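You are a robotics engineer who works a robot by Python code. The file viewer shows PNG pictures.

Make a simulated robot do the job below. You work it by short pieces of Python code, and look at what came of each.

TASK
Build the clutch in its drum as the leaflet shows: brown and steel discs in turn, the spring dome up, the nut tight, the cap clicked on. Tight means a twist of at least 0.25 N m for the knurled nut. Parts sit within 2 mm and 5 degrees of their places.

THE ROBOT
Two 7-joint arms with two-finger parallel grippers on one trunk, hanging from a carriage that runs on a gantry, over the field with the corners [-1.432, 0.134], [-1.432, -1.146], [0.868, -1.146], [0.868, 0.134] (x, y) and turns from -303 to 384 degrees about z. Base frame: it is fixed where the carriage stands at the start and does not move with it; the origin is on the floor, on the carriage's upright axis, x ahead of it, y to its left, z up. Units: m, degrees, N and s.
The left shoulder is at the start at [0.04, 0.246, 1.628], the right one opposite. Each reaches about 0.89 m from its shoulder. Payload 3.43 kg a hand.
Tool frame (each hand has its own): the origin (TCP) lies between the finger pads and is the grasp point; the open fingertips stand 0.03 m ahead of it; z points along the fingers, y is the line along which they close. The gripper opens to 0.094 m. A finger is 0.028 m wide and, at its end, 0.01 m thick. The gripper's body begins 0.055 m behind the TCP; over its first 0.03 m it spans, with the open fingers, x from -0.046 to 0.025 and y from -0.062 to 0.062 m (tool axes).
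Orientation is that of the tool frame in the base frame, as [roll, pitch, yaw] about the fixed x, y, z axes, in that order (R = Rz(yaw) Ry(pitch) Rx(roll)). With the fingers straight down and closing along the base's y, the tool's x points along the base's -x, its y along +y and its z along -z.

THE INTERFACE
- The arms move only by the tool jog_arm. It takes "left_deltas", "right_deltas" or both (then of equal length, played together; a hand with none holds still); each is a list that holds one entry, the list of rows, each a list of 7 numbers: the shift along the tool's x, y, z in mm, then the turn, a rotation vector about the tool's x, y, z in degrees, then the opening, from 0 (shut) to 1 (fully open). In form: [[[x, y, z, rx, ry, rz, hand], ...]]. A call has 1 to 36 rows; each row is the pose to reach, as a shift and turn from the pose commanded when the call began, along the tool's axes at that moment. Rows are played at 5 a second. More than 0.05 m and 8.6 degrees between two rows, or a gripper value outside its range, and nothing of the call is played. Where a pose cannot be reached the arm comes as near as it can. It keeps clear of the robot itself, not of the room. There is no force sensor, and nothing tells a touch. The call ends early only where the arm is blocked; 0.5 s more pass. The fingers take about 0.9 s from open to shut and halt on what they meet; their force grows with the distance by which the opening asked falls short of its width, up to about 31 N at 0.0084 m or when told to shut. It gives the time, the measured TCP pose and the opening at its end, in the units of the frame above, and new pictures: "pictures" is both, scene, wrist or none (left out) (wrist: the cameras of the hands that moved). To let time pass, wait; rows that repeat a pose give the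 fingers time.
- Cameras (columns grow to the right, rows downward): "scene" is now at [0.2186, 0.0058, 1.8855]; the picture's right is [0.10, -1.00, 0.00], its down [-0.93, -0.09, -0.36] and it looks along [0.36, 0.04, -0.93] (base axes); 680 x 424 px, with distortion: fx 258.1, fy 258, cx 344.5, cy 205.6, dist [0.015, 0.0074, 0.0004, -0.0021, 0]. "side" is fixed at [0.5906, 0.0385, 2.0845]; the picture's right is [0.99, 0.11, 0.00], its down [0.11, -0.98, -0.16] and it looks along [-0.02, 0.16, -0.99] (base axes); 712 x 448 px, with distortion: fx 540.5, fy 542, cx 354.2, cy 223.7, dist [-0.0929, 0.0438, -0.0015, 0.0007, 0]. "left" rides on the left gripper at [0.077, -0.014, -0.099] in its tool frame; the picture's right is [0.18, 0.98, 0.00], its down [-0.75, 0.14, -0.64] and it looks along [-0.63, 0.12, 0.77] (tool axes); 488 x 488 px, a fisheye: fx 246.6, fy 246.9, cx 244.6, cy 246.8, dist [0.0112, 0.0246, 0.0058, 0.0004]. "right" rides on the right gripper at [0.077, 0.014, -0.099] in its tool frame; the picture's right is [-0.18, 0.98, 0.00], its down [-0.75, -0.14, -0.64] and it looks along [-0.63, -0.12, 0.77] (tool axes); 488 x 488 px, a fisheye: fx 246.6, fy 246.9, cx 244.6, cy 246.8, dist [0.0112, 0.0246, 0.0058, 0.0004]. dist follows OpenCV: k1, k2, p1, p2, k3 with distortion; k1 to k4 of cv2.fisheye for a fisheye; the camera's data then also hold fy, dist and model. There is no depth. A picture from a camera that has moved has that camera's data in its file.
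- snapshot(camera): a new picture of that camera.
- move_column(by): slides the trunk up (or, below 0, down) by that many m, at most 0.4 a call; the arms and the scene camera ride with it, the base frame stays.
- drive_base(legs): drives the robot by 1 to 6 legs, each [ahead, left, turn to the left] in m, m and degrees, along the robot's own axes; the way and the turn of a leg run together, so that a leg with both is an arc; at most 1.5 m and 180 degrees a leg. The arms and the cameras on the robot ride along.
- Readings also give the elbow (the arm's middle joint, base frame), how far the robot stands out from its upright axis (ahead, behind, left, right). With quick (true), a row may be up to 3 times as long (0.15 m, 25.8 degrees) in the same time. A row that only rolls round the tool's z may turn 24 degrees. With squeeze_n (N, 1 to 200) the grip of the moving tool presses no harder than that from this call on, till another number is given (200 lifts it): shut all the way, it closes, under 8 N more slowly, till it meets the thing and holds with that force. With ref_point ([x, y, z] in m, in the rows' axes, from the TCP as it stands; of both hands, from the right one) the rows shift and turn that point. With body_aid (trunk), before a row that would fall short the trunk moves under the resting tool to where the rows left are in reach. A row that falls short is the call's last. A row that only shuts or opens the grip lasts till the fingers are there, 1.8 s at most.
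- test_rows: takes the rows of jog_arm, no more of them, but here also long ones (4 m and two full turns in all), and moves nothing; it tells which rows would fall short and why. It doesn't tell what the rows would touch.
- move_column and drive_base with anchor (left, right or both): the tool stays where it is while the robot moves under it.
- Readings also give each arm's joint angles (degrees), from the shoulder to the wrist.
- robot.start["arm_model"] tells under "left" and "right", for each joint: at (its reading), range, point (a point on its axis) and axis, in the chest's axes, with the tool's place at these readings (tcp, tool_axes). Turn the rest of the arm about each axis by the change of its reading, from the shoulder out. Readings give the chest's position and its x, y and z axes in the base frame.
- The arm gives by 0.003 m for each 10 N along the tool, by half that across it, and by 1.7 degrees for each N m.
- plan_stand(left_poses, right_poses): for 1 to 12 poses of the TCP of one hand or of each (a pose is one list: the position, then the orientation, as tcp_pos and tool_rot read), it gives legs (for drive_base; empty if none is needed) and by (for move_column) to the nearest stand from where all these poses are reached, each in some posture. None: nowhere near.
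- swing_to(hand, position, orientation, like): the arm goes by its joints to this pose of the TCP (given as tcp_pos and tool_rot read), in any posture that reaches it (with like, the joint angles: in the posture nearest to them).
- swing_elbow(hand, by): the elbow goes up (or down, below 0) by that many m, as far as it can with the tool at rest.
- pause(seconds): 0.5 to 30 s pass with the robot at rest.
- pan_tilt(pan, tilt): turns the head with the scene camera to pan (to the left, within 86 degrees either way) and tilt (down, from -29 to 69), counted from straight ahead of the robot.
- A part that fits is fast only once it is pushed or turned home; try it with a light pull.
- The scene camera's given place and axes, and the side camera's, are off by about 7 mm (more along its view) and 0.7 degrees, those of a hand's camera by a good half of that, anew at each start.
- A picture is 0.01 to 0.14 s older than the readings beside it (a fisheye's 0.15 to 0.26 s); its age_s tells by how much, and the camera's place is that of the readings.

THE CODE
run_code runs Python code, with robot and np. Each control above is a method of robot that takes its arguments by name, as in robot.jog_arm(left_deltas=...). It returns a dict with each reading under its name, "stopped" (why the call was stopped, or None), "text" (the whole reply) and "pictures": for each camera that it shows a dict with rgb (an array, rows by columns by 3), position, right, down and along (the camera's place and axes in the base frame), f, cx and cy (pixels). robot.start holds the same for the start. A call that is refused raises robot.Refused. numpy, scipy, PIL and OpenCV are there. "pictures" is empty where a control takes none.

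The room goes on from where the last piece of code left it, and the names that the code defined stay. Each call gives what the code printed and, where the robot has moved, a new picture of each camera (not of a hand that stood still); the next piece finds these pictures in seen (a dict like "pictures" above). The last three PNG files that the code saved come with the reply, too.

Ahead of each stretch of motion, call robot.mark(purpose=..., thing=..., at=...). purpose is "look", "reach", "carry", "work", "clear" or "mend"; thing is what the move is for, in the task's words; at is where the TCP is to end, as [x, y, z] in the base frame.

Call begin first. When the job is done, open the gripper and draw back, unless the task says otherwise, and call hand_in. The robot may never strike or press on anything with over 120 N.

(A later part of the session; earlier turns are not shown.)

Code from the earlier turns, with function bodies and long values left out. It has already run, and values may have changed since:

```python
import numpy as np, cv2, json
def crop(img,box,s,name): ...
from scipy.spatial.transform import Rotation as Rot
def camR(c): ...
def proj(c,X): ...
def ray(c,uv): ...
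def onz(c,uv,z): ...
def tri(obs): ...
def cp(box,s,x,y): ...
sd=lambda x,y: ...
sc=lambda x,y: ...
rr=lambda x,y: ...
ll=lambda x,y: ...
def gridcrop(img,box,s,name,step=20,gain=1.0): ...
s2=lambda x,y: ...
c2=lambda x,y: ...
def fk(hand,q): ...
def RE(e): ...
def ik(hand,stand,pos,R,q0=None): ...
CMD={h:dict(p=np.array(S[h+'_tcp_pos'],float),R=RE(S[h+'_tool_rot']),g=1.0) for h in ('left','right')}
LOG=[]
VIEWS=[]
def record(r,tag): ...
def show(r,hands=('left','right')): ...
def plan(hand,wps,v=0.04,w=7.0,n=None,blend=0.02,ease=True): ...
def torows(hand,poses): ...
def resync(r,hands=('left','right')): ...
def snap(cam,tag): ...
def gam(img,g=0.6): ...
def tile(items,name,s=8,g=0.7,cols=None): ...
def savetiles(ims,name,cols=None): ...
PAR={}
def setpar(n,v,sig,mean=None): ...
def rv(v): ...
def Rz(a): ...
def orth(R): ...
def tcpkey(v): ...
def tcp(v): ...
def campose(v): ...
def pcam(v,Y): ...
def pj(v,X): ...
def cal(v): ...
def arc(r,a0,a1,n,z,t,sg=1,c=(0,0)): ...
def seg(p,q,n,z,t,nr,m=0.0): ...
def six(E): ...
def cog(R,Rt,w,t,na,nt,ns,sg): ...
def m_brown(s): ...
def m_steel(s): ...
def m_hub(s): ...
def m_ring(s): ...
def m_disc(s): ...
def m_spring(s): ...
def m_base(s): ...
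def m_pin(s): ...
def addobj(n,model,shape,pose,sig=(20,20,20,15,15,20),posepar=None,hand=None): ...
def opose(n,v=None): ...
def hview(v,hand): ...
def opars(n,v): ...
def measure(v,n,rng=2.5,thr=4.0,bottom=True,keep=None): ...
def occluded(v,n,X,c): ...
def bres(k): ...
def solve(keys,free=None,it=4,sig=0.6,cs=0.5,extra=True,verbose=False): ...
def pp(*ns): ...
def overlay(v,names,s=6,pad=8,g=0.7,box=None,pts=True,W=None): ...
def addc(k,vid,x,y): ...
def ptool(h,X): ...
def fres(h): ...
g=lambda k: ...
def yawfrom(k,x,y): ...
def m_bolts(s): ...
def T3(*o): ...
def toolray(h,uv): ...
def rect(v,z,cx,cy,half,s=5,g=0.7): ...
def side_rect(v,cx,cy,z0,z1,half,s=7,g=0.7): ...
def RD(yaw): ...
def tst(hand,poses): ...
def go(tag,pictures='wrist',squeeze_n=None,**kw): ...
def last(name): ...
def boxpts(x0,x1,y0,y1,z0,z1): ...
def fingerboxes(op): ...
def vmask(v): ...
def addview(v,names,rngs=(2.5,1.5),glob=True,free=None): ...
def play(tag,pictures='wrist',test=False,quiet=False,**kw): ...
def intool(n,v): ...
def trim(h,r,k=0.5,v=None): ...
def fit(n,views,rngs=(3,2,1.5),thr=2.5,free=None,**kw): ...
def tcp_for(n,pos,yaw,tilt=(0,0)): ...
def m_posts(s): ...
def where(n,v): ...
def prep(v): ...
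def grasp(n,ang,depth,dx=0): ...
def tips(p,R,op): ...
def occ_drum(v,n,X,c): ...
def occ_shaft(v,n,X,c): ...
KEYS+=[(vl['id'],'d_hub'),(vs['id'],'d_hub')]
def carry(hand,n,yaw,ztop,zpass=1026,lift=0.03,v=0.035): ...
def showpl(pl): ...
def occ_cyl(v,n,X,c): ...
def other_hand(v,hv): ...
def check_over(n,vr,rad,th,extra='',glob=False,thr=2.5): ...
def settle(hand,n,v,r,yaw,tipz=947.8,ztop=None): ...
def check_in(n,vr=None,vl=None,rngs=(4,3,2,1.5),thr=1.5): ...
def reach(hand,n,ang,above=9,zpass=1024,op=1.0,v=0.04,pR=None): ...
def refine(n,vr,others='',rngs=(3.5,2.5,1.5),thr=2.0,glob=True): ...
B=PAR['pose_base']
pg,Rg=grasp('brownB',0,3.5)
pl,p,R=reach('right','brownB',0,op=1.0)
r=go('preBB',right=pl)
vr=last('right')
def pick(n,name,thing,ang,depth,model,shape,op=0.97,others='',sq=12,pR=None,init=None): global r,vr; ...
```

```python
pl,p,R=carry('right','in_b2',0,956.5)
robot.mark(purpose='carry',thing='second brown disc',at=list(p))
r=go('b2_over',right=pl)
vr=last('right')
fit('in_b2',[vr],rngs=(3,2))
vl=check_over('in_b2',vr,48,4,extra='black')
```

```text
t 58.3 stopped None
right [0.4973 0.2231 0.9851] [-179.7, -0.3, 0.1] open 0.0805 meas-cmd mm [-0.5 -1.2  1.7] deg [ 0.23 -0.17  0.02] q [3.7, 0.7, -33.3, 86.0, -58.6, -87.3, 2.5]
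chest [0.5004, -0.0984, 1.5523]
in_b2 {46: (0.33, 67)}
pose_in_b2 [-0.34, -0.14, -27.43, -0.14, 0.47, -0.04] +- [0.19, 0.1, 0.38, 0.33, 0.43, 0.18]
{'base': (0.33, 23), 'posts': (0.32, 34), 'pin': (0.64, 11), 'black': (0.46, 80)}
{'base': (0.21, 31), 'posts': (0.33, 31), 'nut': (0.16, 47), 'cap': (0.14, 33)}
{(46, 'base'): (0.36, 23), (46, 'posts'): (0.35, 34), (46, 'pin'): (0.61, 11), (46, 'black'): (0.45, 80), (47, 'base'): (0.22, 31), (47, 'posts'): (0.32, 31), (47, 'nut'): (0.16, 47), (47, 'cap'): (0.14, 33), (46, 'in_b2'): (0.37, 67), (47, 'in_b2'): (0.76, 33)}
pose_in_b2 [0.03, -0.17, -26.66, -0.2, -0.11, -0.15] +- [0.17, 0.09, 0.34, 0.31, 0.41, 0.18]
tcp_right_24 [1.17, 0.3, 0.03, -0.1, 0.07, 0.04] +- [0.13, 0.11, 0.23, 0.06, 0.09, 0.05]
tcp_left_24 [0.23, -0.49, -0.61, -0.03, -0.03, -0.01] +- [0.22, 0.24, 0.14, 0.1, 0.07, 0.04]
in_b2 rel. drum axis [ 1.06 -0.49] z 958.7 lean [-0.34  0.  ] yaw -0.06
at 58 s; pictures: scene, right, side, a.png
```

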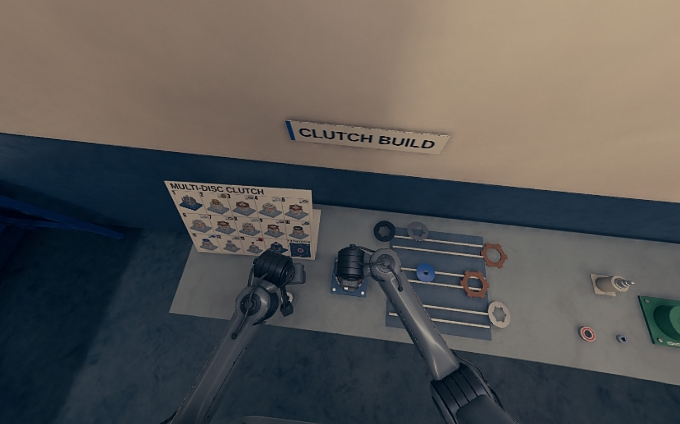

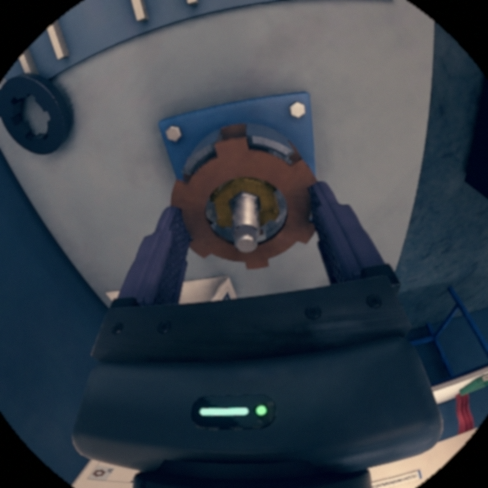

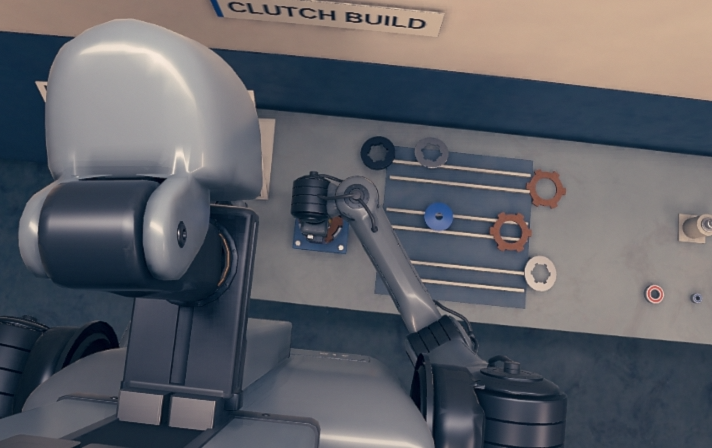

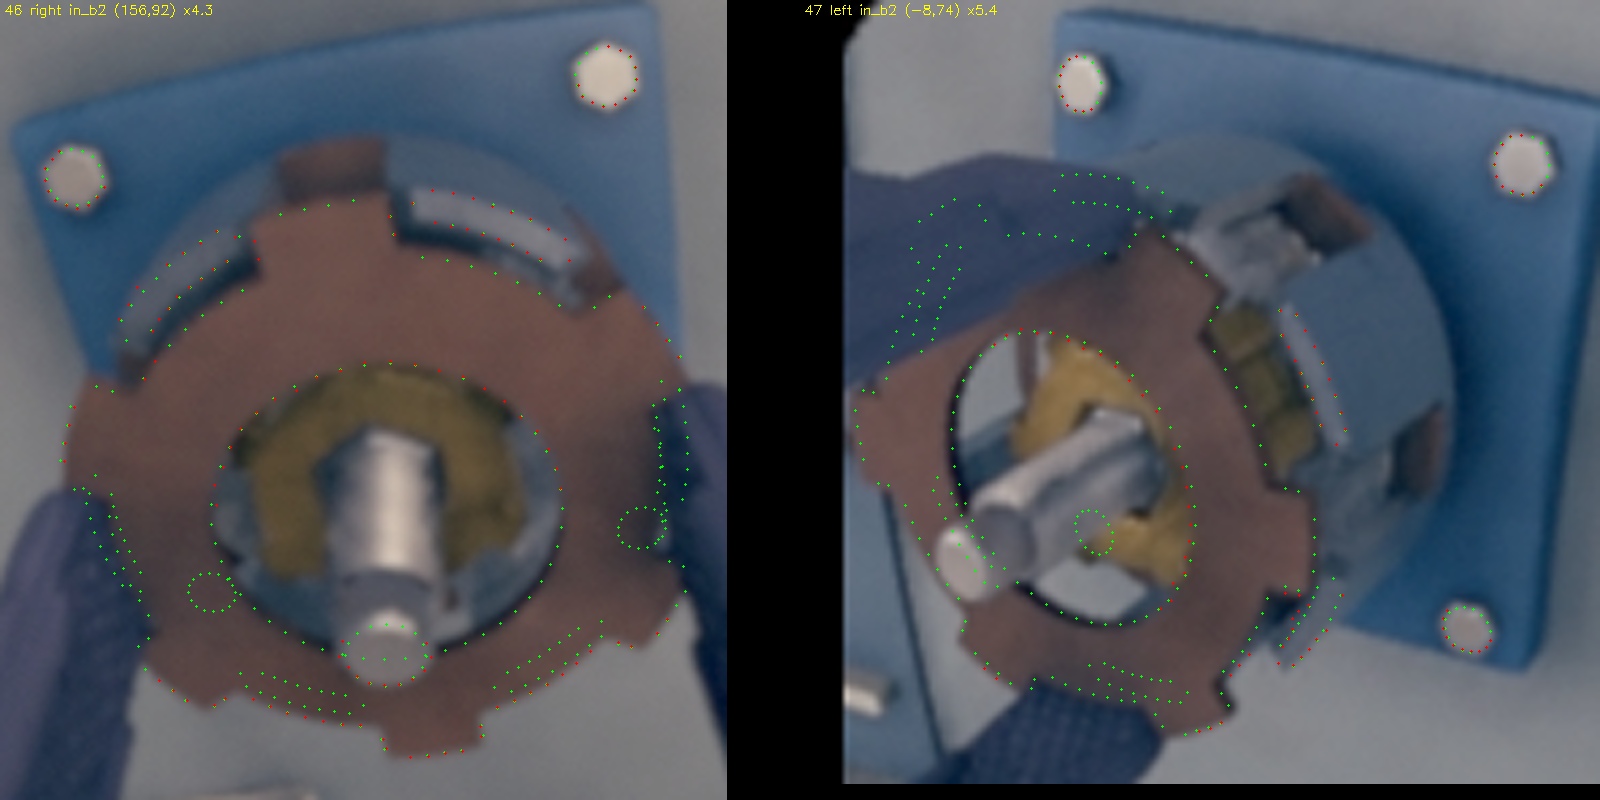

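```python
def drop(n,thing,yaw,dn,model,shape,z,op=1.0,tipz=947.5,adj=(0,0,0),ztop=None):
    global r,vr,vl
    KEYS[:]=[k for k in KEYS if not(k[1]=='pin' and k[0]>=30)]
    p,R=settle('right',n,vr,r,yaw,tipz=tipz,ztop=ztop); p=p+np.array(adj)/1e3
    robot.mark(purpose='carry',thing=thing,at=list(p))
    pl=plan('right',[(p,R,0)],v=0.004)
    r=go(dn+'_rel',right=pl+[(p,R,0),(p,R,op)])
    B=PAR['pose_base']
    addobj(dn,model,shape,[B[0],B[1],z,0,0,0],sig=(.7,.7,5,3,3,2))
    vr,vl=check_in(dn,rngs=(3,2,1.5))
drop('in_b2','second brown disc',0,'d_b2',m_brown,'s_brown',925.5,adj=(0.2,0,0))
```

```text
shift [-0.91  0.49 -7.67] turn [0.   0.34 0.06]
t 59.9 stopped None
right [0.4971 0.2256 0.9773] [180.0, -0.1, 0.1] open 0.0936 meas-cmd mm [-0.8  1.5 -0.4] deg [-0.2  -0.21 -0.1 ] q [4.6, 1.2, -34.6, 84.5, -57.6, -85.7, 2.7]
chest [0.5005, -0.0981, 1.5523]
d_b2 {49: (0.6, 71), 50: (0.53, 44)}
pose_d_b2 [497.65, 224.04, 925.13, 0.32, 0.29, -0.24] +- [0.13, 0.12, 0.19, 0.38, 0.35, 0.27]
at 60 s; pictures: scene, right, side, b.png
```

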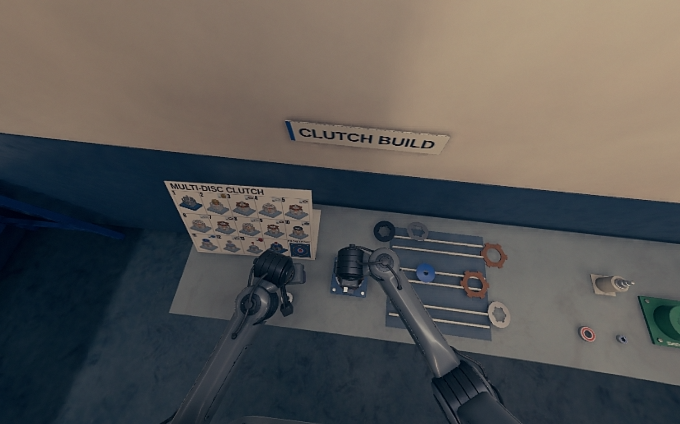

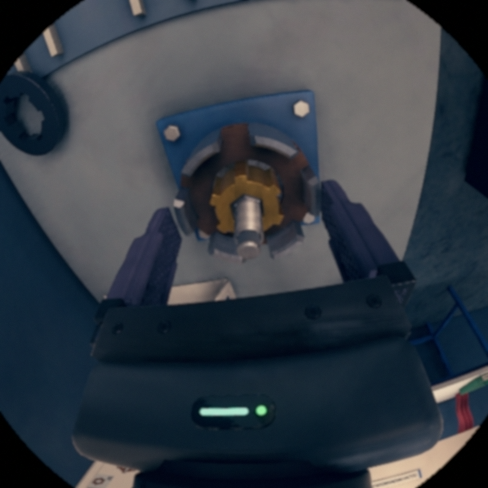

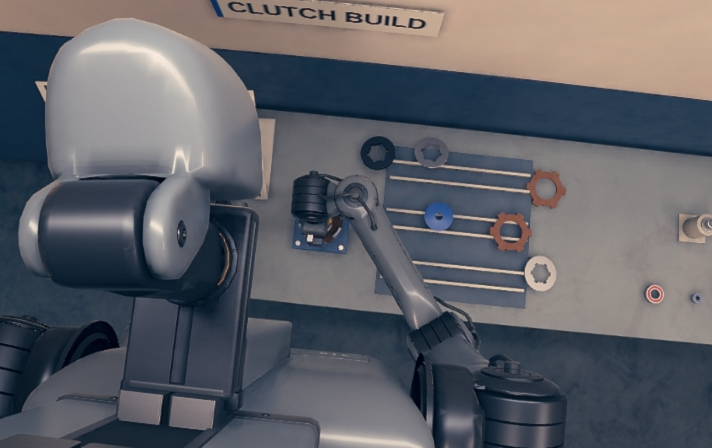

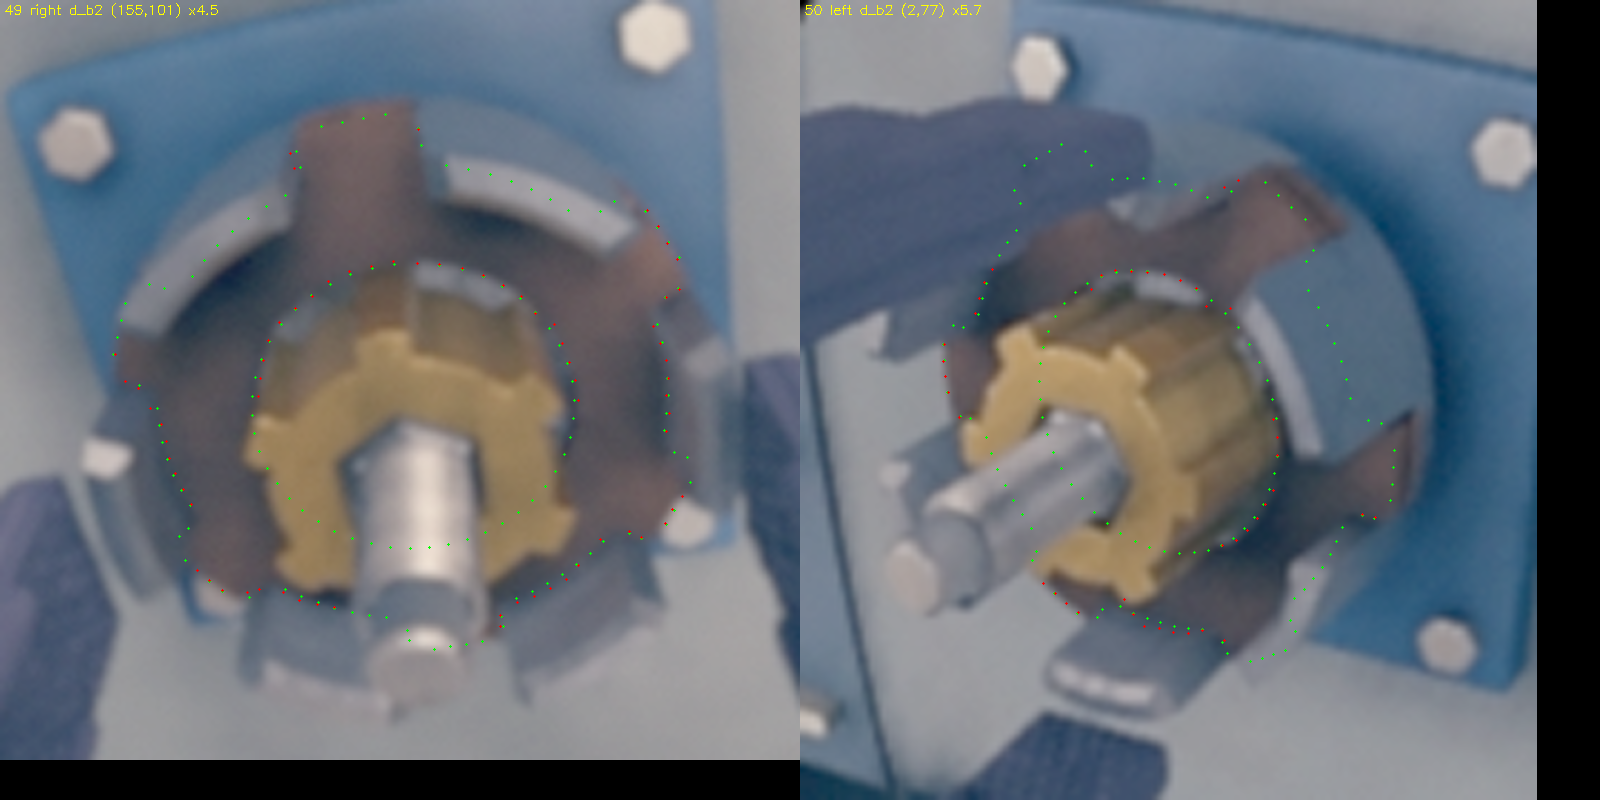

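```python
trim('right',r,0.6,vr)
pg,Rg=grasp('steelC',0,2.6); print(tips(pg,Rg,88))
pl,p,R=reach('right','steelC',0,op=0.96,above=11,v=0.045); showpl(pl)
play('t',test=True,right=pl)
q,e,el=ik('right',np.array([0.5005,-0.0984,1.5523,90.8]),p,R,q0=r['right_joint angles']); print(np.round(q),e)
```

```text
[[1008.2  121.2  883.9]
 [ 980.7  120.6  889.1]
 [1008.4  111.7  884.1]
 [ 980.9  111.1  889.3]
 [1005.9  209.1  882.3]
 [ 978.4  208.5  887.5]
 [1005.7  218.6  882.1]
 [ 978.2  218.   887.4]]
[497. 225. 987.] r=1 [-180.    0.    0.] 1.0
[ 498.  225. 1013.] r=1 [-180.    0.    0.] 1.0
[ 529.  221. 1024.] r=32 [180.   1.   0.] 0.98
[ 574.  216. 1023.] r=76 [180.   2.   0.] 0.96
[ 618.  211. 1018.] r=121 [180.   3.   0.] 0.96
[ 662.  206. 1012.] r=165 [180.   3.   1.] 0.96
[ 706.  201. 1007.] r=210 [180.   4.   1.] 0.96
[ 750.  196. 1001.] r=254 [179.   5.   1.] 0.96
[795. 191. 995.] r=299 [179.   6.   1.] 0.96
[839. 186. 990.] r=343 [179.   7.   1.] 0.96
[883. 181. 984.] r=388 [179.   8.   1.] 0.96
[927. 176. 978.] r=432 [179.   9.   1.] 0.96
[971. 171. 973.] r=476 [179.  10.   1.] 0.96
[1006.  167.  962.] r=512 [179.  11.   1.] 0.96
[1003.  166.  937.] r=509 [179.  11.   1.] 0.96
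[1001.  166.  929.] r=507 [179.  11.   1.] 0.96
every row is in reach
[ 14.  70. -64.  78. -40.   0.  -3.] 0.0016254470423697047
at 60 s; pictures: scene, side
```

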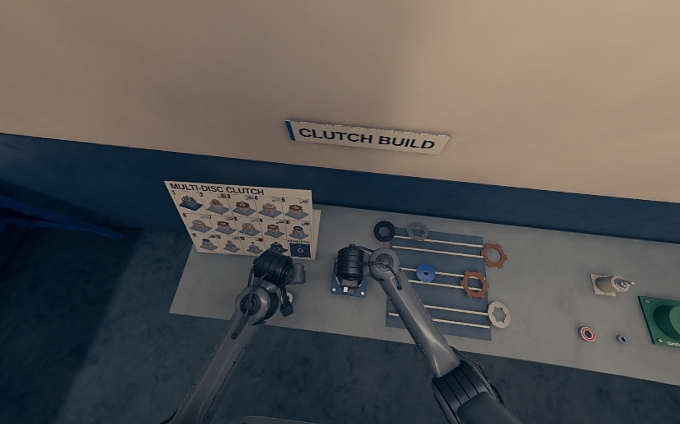

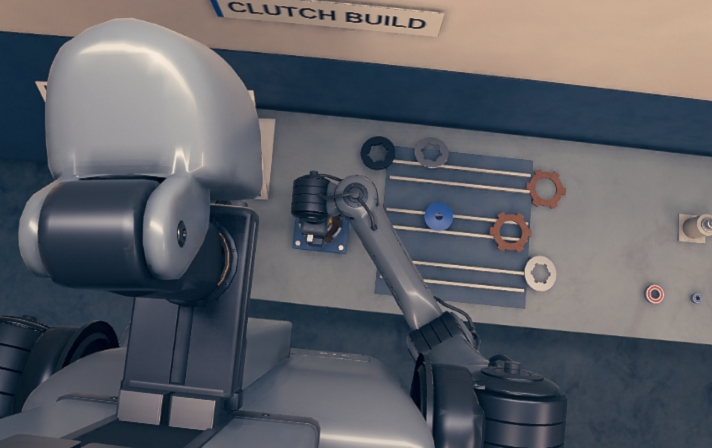

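```python
robot.mark(purpose='reach',thing='second steel disc',at=list(p))
r=go('preSC',right=pl)
vr=last('right')
savetiles([overlay(vr,['steelC','brownC','brownD'],W=1000,pad=25,pts=False)],'b.png')
```

```text
t 65.6 stopped None
right [1.002  0.164  0.9265] [179.1, 10.9, 1.4] open 0.0899 meas-cmd mm [ 0.6 -1.8 -2. ] deg [0.15 0.12 0.12] q [2.8, -4.4, 59.6, 81.1, -3.0, -88.6, -146.7]
chest [0.5004, -0.0983, 1.5524]
at 66 s; pictures: scene, right, side, b.png
```

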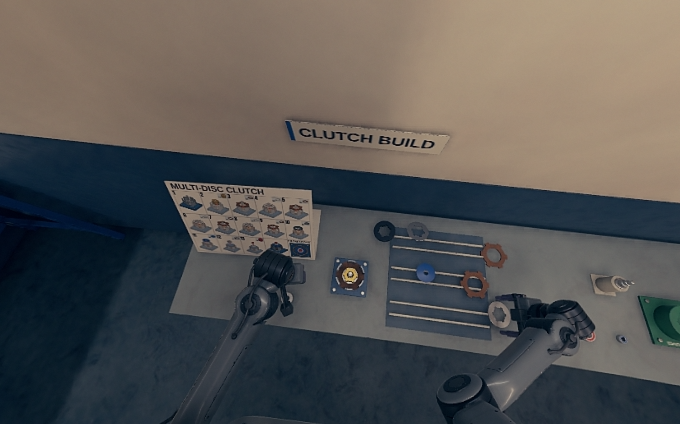

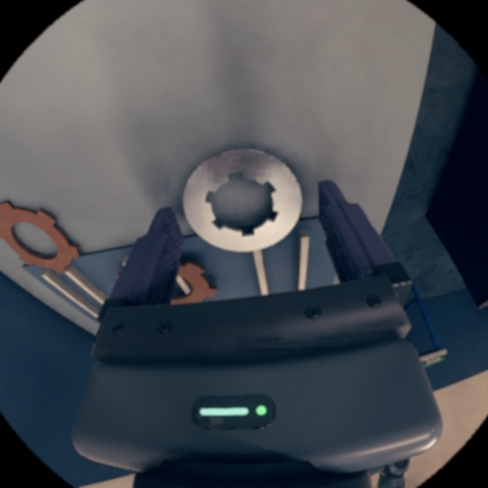

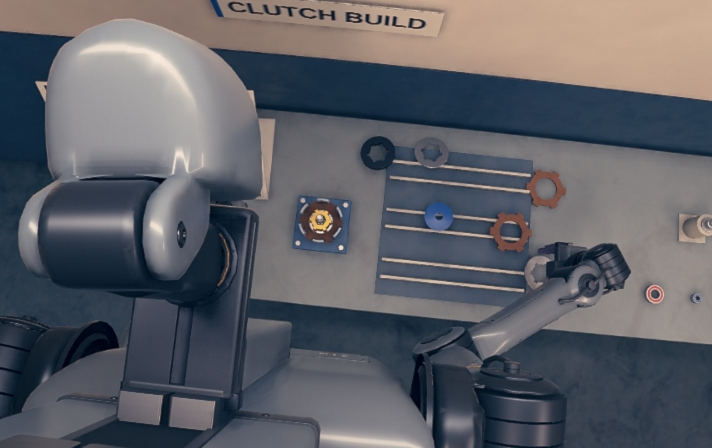

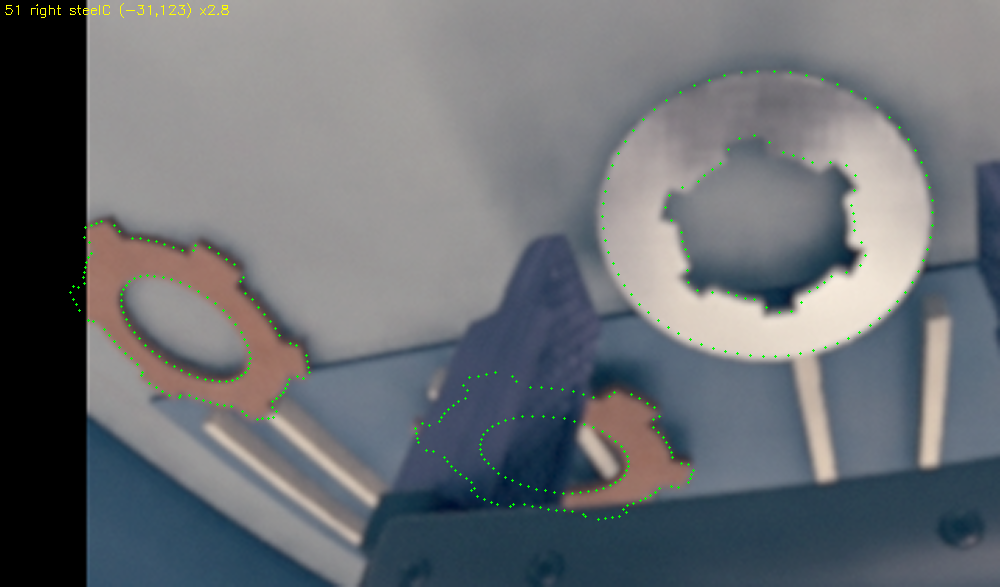

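```python
refine('steelC',vr,'brownC brownD'); pp('pose_brownC','pose_brownD')
```

```text
{'steelC': (0.23, 83), 'brownC': (0.34, 14), 'brownD': (0.3, 83)}
pose_steelC [993.54, 165.21, 888.87, -1.33, 10.91, 1.05] +- [0.49, 0.47, 0.57, 0.32, 0.3, 0.42]
s_steel [20.47, 39.21, 24.49, 4.51, 2.44] +- [0.06, 0.06, 0.08, 0.08, 0.2]
tcp_right_26 [-0.16, -0.67, -0.43, 0.03, 0.02, -0.01] +- [0.51, 0.46, 0.41, 0.09, 0.11, 0.09]
mount_right [4.36, -0.94, -1.27, -0.2, -0.61, 0.0] +- [0.25, 0.22, 0.44, 0.04, 0.05, 0.06]
in tool [-0.96, 2.5, -38.21, -0.18, 0.02, -0.45]
pose_brownC [918.71, 249.93, 896.65, -0.08, 0.38, 2.77] +- [0.44, 0.41, 0.55, 0.26, 0.24, 0.2]
pose_brownD [997.65, 359.93, 885.34, 0.14, 3.06, -1.33] +- [0.53, 0.5, 0.6, 0.18, 0.19, 0.22]
at 66 s; pictures: a.png
```

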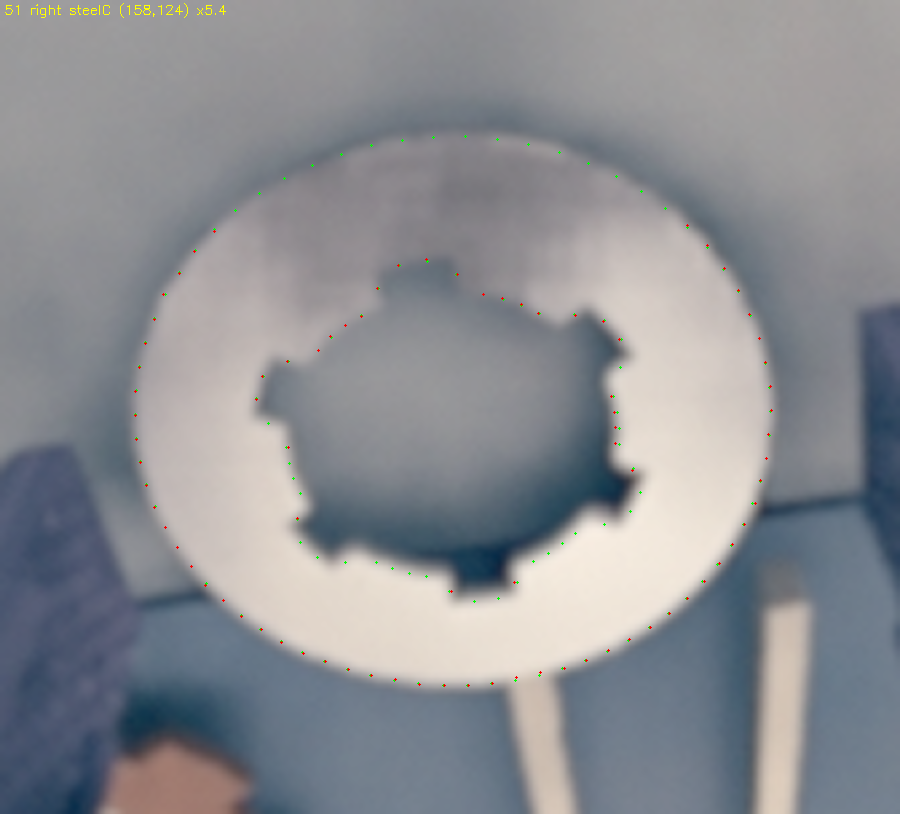

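```python
pick('steelC','in_s2','second steel disc',0,3.2,m_steel,'s_steel',op=0.92,others='brownD')
```

```text
t 67.7 stopped None
right [0.998  0.1669 0.9165] [178.7, 10.8, 0.6] open 0.0787 meas-cmd mm [-0.6  1.1  1.3] deg [-0.15 -0.13 -0.31] q [2.8, -3.9, 58.4, 78.8, -2.4, -86.8, -145.4]
chest [0.5005, -0.0984, 1.5524]
{'brownD': (0.3, 91)}
in_s2 {52: (0.29, 61)}
pose_in_s2 [1.24, -0.25, -26.59, 0.03, -0.18, -0.65] +- [0.23, 0.1, 0.41, 0.36, 0.45, 0.44]
at 68 s; pictures: scene, right, side, a.png
```

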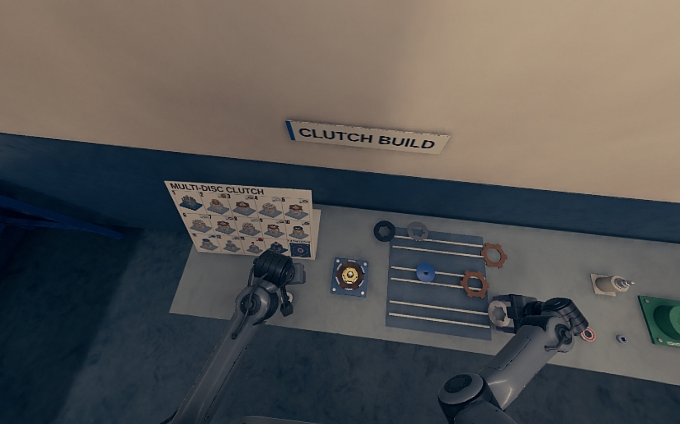

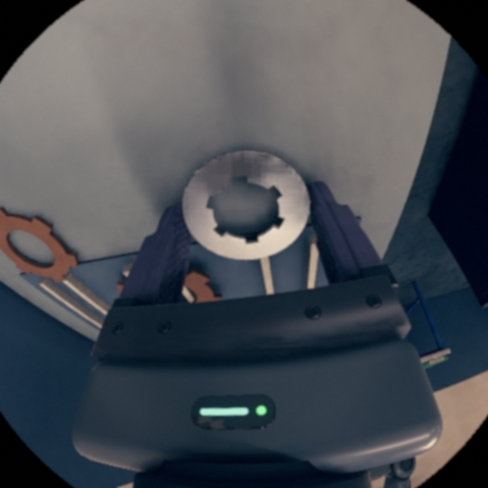

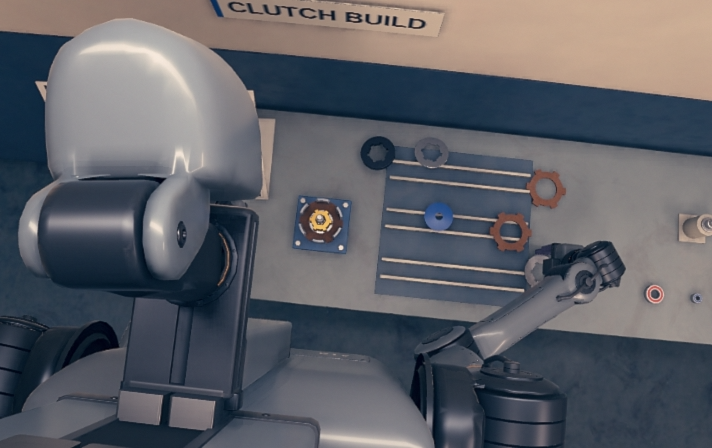

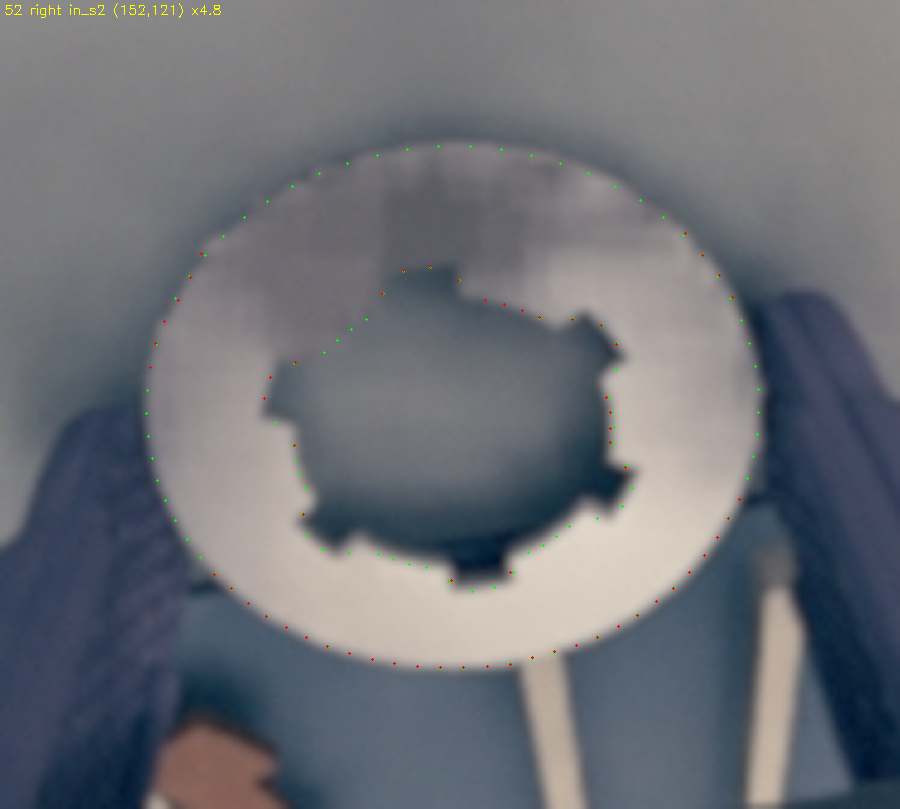

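```python
pl,p,R=carry('right','in_s2',-0.3,956,v=0.04); showpl(pl)
robot.mark(purpose='carry',thing='second steel disc',at=list(p))
r=go('s2_over',right=pl)
vr=last('right')
fit('in_s2',[vr],rngs=(3,2))
vl=check_over('in_s2',vr,41,3,extra='black')
```

```text
[999. 166. 923.] r=504 [179.  11.   1.] 0.0
[986. 168. 945.] r=492 [179.  10.   1.] 0.0
[956. 171. 966.] r=462 [179.   9.   1.] 0.0
[917. 175. 971.] r=422 [179.   9.   1.] 0.0
[877. 180. 975.] r=382 [179.   8.   1.] 0.0
[838. 185. 980.] r=342 [179.   8.   1.] 0.0
[798. 189. 984.] r=303 [179.   7.   1.] 0.0
[759. 194. 988.] r=263 [179.   7.   1.] 0.0
[719. 198. 993.] r=223 [179.   6.   1.] 0.0
[680. 203. 997.] r=183 [179.   6.   1.] 0.0
[ 641.  208. 1003.] r=144 [179.   5.   1.] 0.0
[ 603.  212. 1015.] r=106 [180.   3.   1.] 0.0
[ 565.  216. 1026.] r=68 [180.   1.   0.] 0.0
[ 525.  221. 1028.] r=28 [180.   1.   0.] 0.0
[ 497.  224. 1017.] r=1 [180.   0.   0.] 0.0
[496. 224. 991.] r=1 [180.   0.   0.] 0.0
[496. 224. 983.] r=1 [180.   0.   0.] 0.0
t 72.2 stopped None
right [0.4946 0.2269 0.983 ] [179.8, 0.1, 0.2] open 0.0787 meas-cmd mm [-1.9  2.6  0.4] deg [-0.17 -0.08 -0.22] q [-0.2, -2.1, -47.6, 87.2, 45.8, -88.2, -87.7]
chest [0.5005, -0.0998, 1.5522]
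in_s2 {53: (0.4, 62)}
pose_in_s2 [1.04, -0.1, -27.05, 0.19, -0.42, -0.69] +- [0.27, 0.11, 0.51, 0.54, 0.52, 0.5]
{'base': (0.23, 24), 'posts': (0.27, 40), 'pin': (0.61, 10), 'black': (0.5, 79)}
{'base': (0.27, 31), 'posts': (0.34, 29), 'nut': (0.18, 47), 'cap': (0.15, 33)}
{(53, 'base'): (0.23, 24), (53, 'posts'): (0.27, 40), (53, 'pin'): (0.66, 10), (53, 'black'): (0.5, 79), (54, 'base'): (0.28, 31), (54, 'posts'): (0.34, 29), (54, 'nut'): (0.18, 47), (54, 'cap'): (0.15, 33), (53, 'in_s2'): (0.4, 62), (54, 'in_s2'): (0.23, 33)}
pose_in_s2 [0.97, -0.02, -27.14, 0.04, -0.33, -0.52] +- [0.15, 0.1, 0.27, 0.43, 0.4, 0.41]
tcp_right_28 [-0.35, 0.63, 0.12, -0.1, 0.08, 0.07] +- [0.11, 0.1, 0.24, 0.07, 0.09, 0.05]
tcp_left_28 [-0.24, -0.64, -0.35, -0.01, 0.04, 0.0] +- [0.22, 0.24, 0.15, 0.1, 0.07, 0.04]
in_s2 rel. drum axis [-2.63  3.33] z 956.3 lean [-0.15  0.26] yaw -0.32
at 72 s; pictures: scene, right, side, a.png
```

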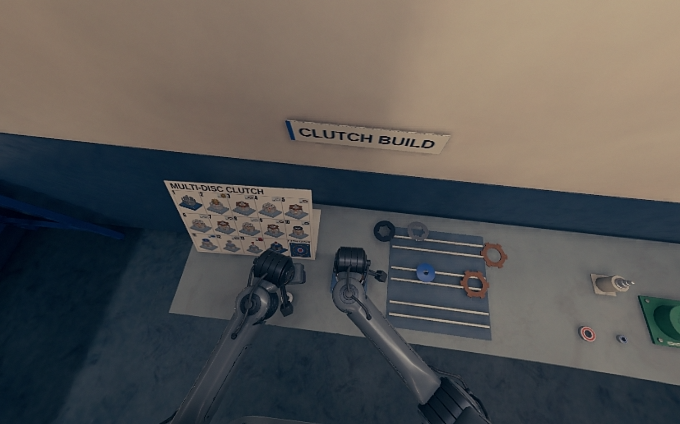

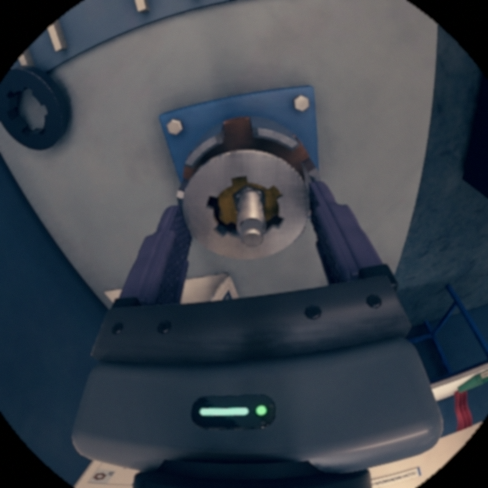

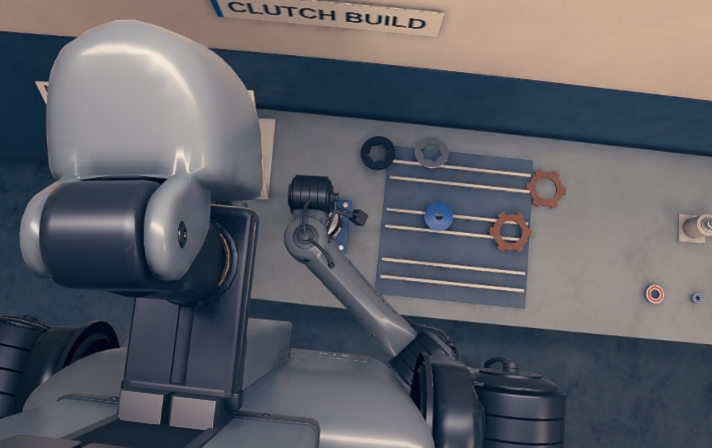

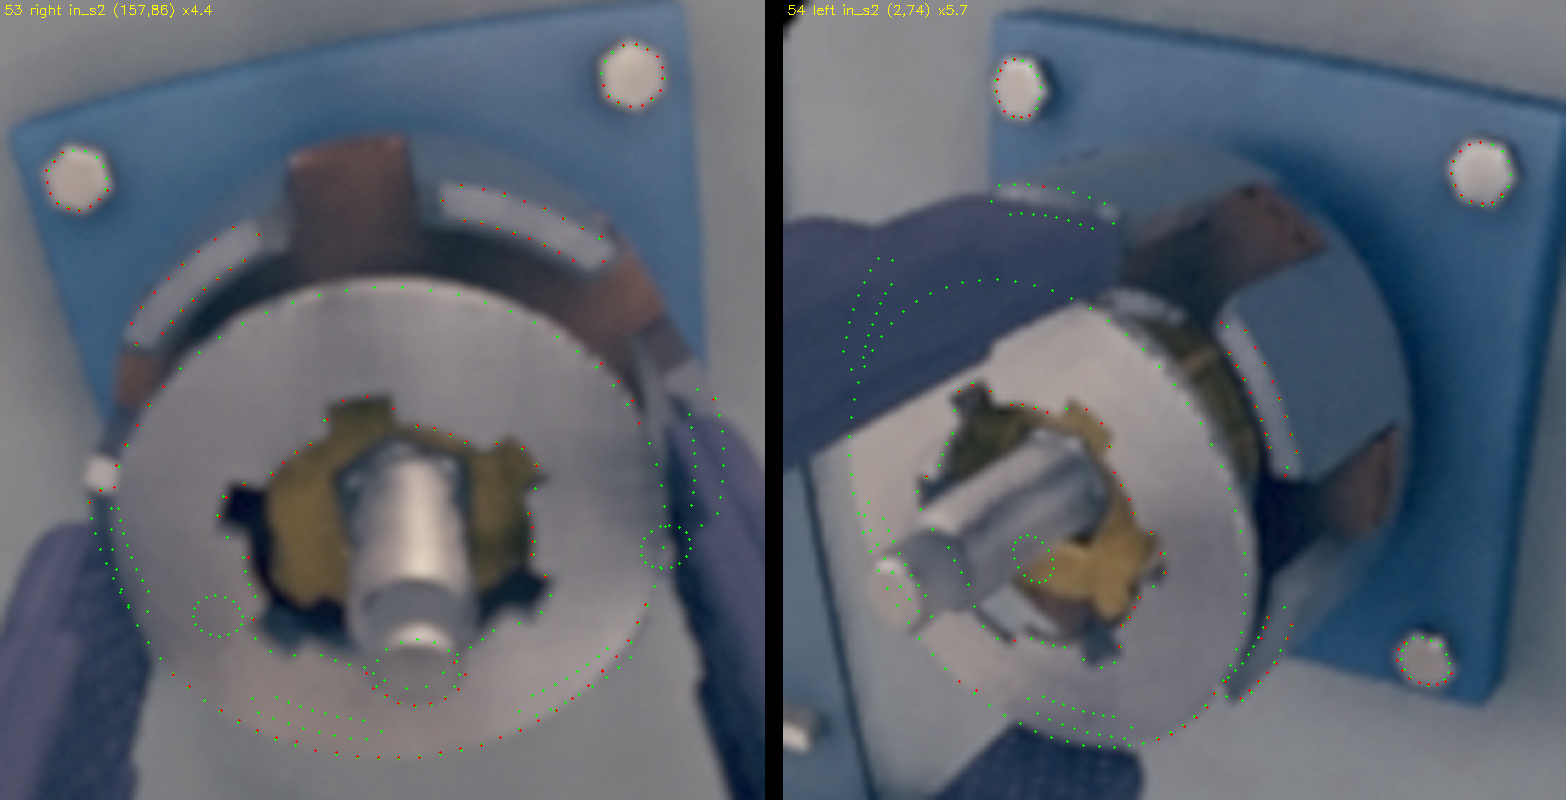

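```python
p,R=settle('right','in_s2',vr,r,-0.3,tipz=948.2)
robot.mark(purpose='carry',thing='second steel disc',at=list(p))
r=go('s2_low',right=plan('right',[(p+[0,0,0.002],R,0),(p,R,0)],v=0.004,blend=0.002))
vr=last('right')
vl=check_over('in_s2',vr,41,3,extra='black')
```

```text
shift [ 2.7  -3.46 -5.11] turn [0.26 0.15 0.02]
t 73.1 stopped None
right [0.4973 0.2235 0.9777] [-179.8, 0.1, 0.3] open 0.0787 meas-cmd mm [ 0.5 -0.6 -0.6] deg [ 0.24 -0.22  0.  ] q [-1.3, -1.9, -47.1, 87.5, 45.5, -86.8, -87.9]
chest [0.5004, -0.0998, 1.5522]
{'base': (0.26, 23), 'posts': (0.21, 41), 'pin': (0.65, 7), 'black': (0.47, 75)}
{'base': (0.24, 31), 'posts': (0.33, 35), 'nut': (0.18, 47), 'cap': (0.12, 33)}
{(55, 'base'): (0.27, 23), (55, 'posts'): (0.22, 41), (55, 'pin'): (0.65, 7), (55, 'black'): (0.47, 75), (56, 'base'): (0.25, 31), (56, 'posts'): (0.34, 35), (56, 'nut'): (0.18, 47), (56, 'cap'): (0.11, 33), (55, 'in_s2'): (0.39, 59), (56, 'in_s2'): (0.22, 32)}
pose_in_s2 [1.26, -0.16, -27.08, 0.03, -0.52, -0.51] +- [0.15, 0.09, 0.28, 0.4, 0.43, 0.42]
tcp_right_29 [0.85, -0.15, 1.0, 0.04, 0.03, 0.04] +- [0.11, 0.1, 0.24, 0.07, 0.09, 0.05]
tcp_left_29 [-0.08, -0.9, -0.64, -0.03, 0.05, -0.09] +- [0.22, 0.24, 0.14, 0.1, 0.07, 0.04]
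in_s2 rel. drum axis [ 1.85 -0.54] z 951.9 lean [-0.39 -0.28] yaw -0.25
at 73 s; pictures: scene, right, side, a.png
```

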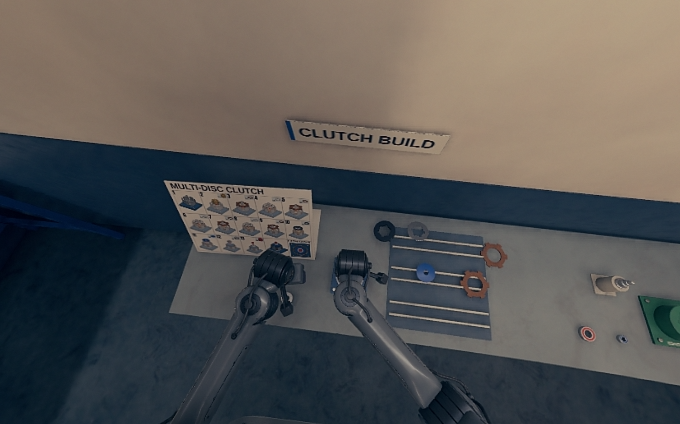

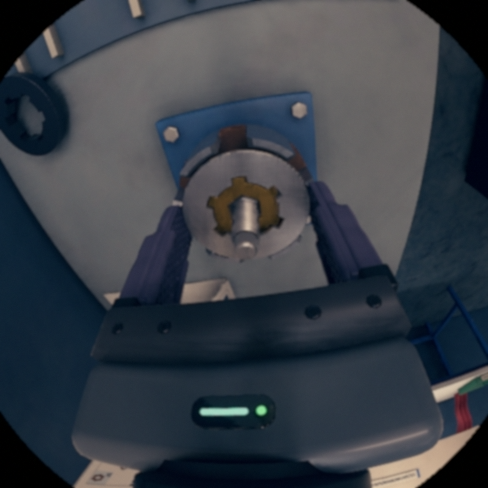

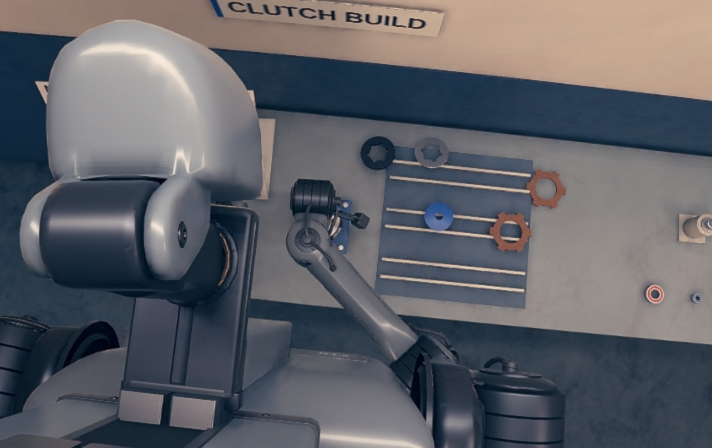

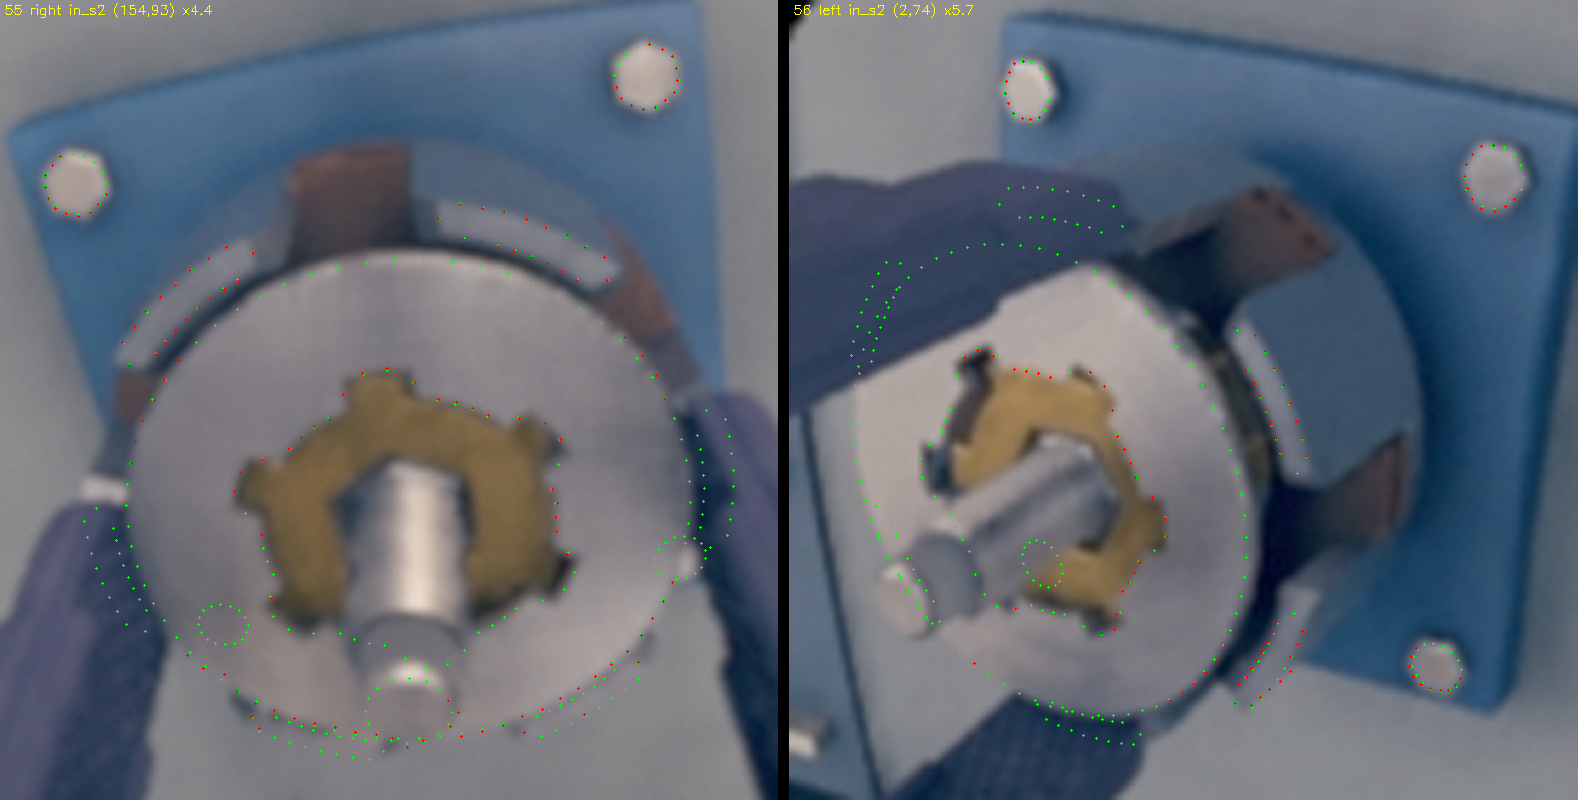

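```python
prev=None
for v in VIEWS:
    if v['name']=='right' and any(k[0]==v['id'] and k[1]=='base' for k in KEYS) and v['id']>=30:
        p,R=tcp(v); L=LOG[v['log']]; c=L['cmd']['right']
        print(v['id'],v['tag'],'seen',np.round(p,2),'cmd',np.round(c['p']*1e3,2),'seen-cmd',np.round(p-c['p']*1e3,2),'rot',np.round(Rot.from_matrix(R@c['R'].T).as_rotvec(degrees=True),2),L['r']['right_joint angles'],L['r']['chest position'])
```

```text
30 b1_over seen [497.91 223.85 982.81] cmd [497.72 224.1  983.52] seen-cmd [ 0.19 -0.25 -0.71] rot [-0.16  0.1   0.21] [2.7, 0.7, -33.0, 86.5, -54.3, -87.2, -2.2] [0.5004, -0.0984, 1.5523]
35 chk seen [497.27 224.81 977.47] cmd [497.78 224.04 977.83] seen-cmd [-0.51  0.77 -0.37] rot [-0.01 -0.2  -0.02] [3.6, 1.3, -34.6, 85.4, -53.3, -86.4, -1.7] [0.5005, -0.0984, 1.5523]
37 preSA seen [511.21 369.94 922.22] cmd [510.36 369.93 921.14] seen-cmd [0.85 0.01 1.08] rot [ 0.3   0.25 -0.15] [28.3, -2.7, -38.8, 45.8, -38.7, -64.7, -21.4] [0.5004, -0.0984, 1.5523]
38 gripSA seen [509.71 370.54 909.53] cmd [510.34 370.12 909.17] seen-cmd [-0.63  0.42  0.36] rot [ 0.01 -0.02 -0.1 ] [29.6, -3.9, -40.5, 41.2, -36.0, -62.1, -23.1] [0.5005, -0.0984, 1.5523]
39 s1_over seen [496.81 224.48 983.14] cmd [497.06 224.17 982.91] seen-cmd [-0.25  0.32  0.22] rot [-0.11 -0.06  0.27] [3.5, 0.4, -33.6, 85.8, -55.8, -87.8, 0.5] [0.5005, -0.0984, 1.5523]
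42 chk seen [496.45 225.52 977.82] cmd [497.42 224.01 977.48] seen-cmd [-0.97  1.51  0.35] rot [-0.14 -0.1  -0.14] [4.0, 1.3, -34.3, 85.1, -55.1, -85.7, 0.6] [0.5005, -0.0983, 1.5523]
44 preBB seen [617.28 105.07 927.87] cmd [617.67 105.14 929.36] seen-cmd [-0.39 -0.07 -1.49] rot [ 0.04  0.02 -0.15] [7.3, 28.6, -66.6, 98.6, -51.3, -78.7, 32.2] [0.5005, -0.0984, 1.5519]
46 b2_over seen [498.58 223.67 985.49] cmd [497.78 224.27 983.35] seen-cmd [ 0.8  -0.6   2.14] rot [ 0.14 -0.1   0.05] [3.7, 0.7, -33.3, 86.0, -58.6, -87.3, 2.5] [0.5004, -0.0984, 1.5523]
49 chk seen [496.94 225.35 977.38] cmd [497.9  224.13 977.68] seen-cmd [-0.97  1.22 -0.29] rot [-0.21 -0.18 -0.08] [4.6, 1.2, -34.6, 84.5, -57.6, -85.7, 2.7] [0.5005, -0.0981, 1.5523]
53 s2_over seen [494.13 227.57 983.41] cmd [496.49 224.34 982.6 ] seen-cmd [-2.36  3.23  0.81] rot [-0.26 -0.01 -0.15] [-0.2, -2.1, -47.6, 87.2, 45.8, -88.2, -87.7] [0.5005, -0.0998, 1.5522]
55 s2_low seen [498.3  223.58 978.98] cmd [496.83 224.11 978.3 ] seen-cmd [ 1.46 -0.53  0.67] rot [ 0.28 -0.19  0.04] [-1.3, -1.9, -47.1, 87.5, 45.5, -86.8, -87.9] [0.5004, -0.0998, 1.5522]
at 73 s; pictures: none, as the robot has not moved
```

```python
p,R=settle('right','in_s2',vr,r,-0.3,tipz=947.6); p=p+np.array([0.45,-0.1,0])/1e3
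R=CMD['right']['R']
r=go('s2_low2',right=[(p,R,0)])
vr=last('right')
vl=check_over('in_s2',vr,41,3,extra='black')
```

```text
shift [-1.66  0.67 -1.23] turn [-0.28  0.39 -0.05]
t 73.6 stopped None
right [0.4968 0.2238 0.9775] [180.0, 0.0, 0.2] open 0.0787 meas-cmd mm [-0.3 -0.4 -0.2] deg [-0.24 -0.13 -0.14] q [-1.1, -2.0, -47.2, 87.1, 45.5, -87.0, -87.7]
chest [0.5007, -0.0999, 1.5523]
{'base': (0.27, 23), 'posts': (0.51, 51), 'pin': (0.79, 10), 'black': (0.46, 75)}
{'base': (0.19, 31), 'posts': (0.33, 36), 'nut': (0.21, 47), 'cap': (0.15, 33)}
{(57, 'base'): (0.23, 23), (57, 'posts'): (0.39, 51), (57, 'pin'): (0.69, 10), (57, 'black'): (0.46, 75), (58, 'base'): (0.21, 31), (58, 'posts'): (0.34, 36), (58, 'nut'): (0.21, 47), (58, 'cap'): (0.15, 33), (57, 'in_s2'): (0.37, 58), (58, 'in_s2'): (0.23, 33)}
pose_in_s2 [1.31, -0.13, -27.18, -0.05, -0.08, -0.65] +- [0.14, 0.09, 0.27, 0.39, 0.41, 0.41]
tcp_right_30 [1.0, -0.08, -0.16, 0.1, 0.03, 0.16] +- [0.1, 0.09, 0.21, 0.07, 0.09, 0.05]
tcp_left_30 [-0.47, -0.58, -0.51, -0.03, 0.05, 0.01] +- [0.22, 0.24, 0.14, 0.1, 0.07, 0.04]
in_s2 rel. drum axis [ 1.54 -0.27] z 950.3 lean [-0.05 -0.05] yaw -0.36
at 74 s; pictures: scene, side, a.png
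```

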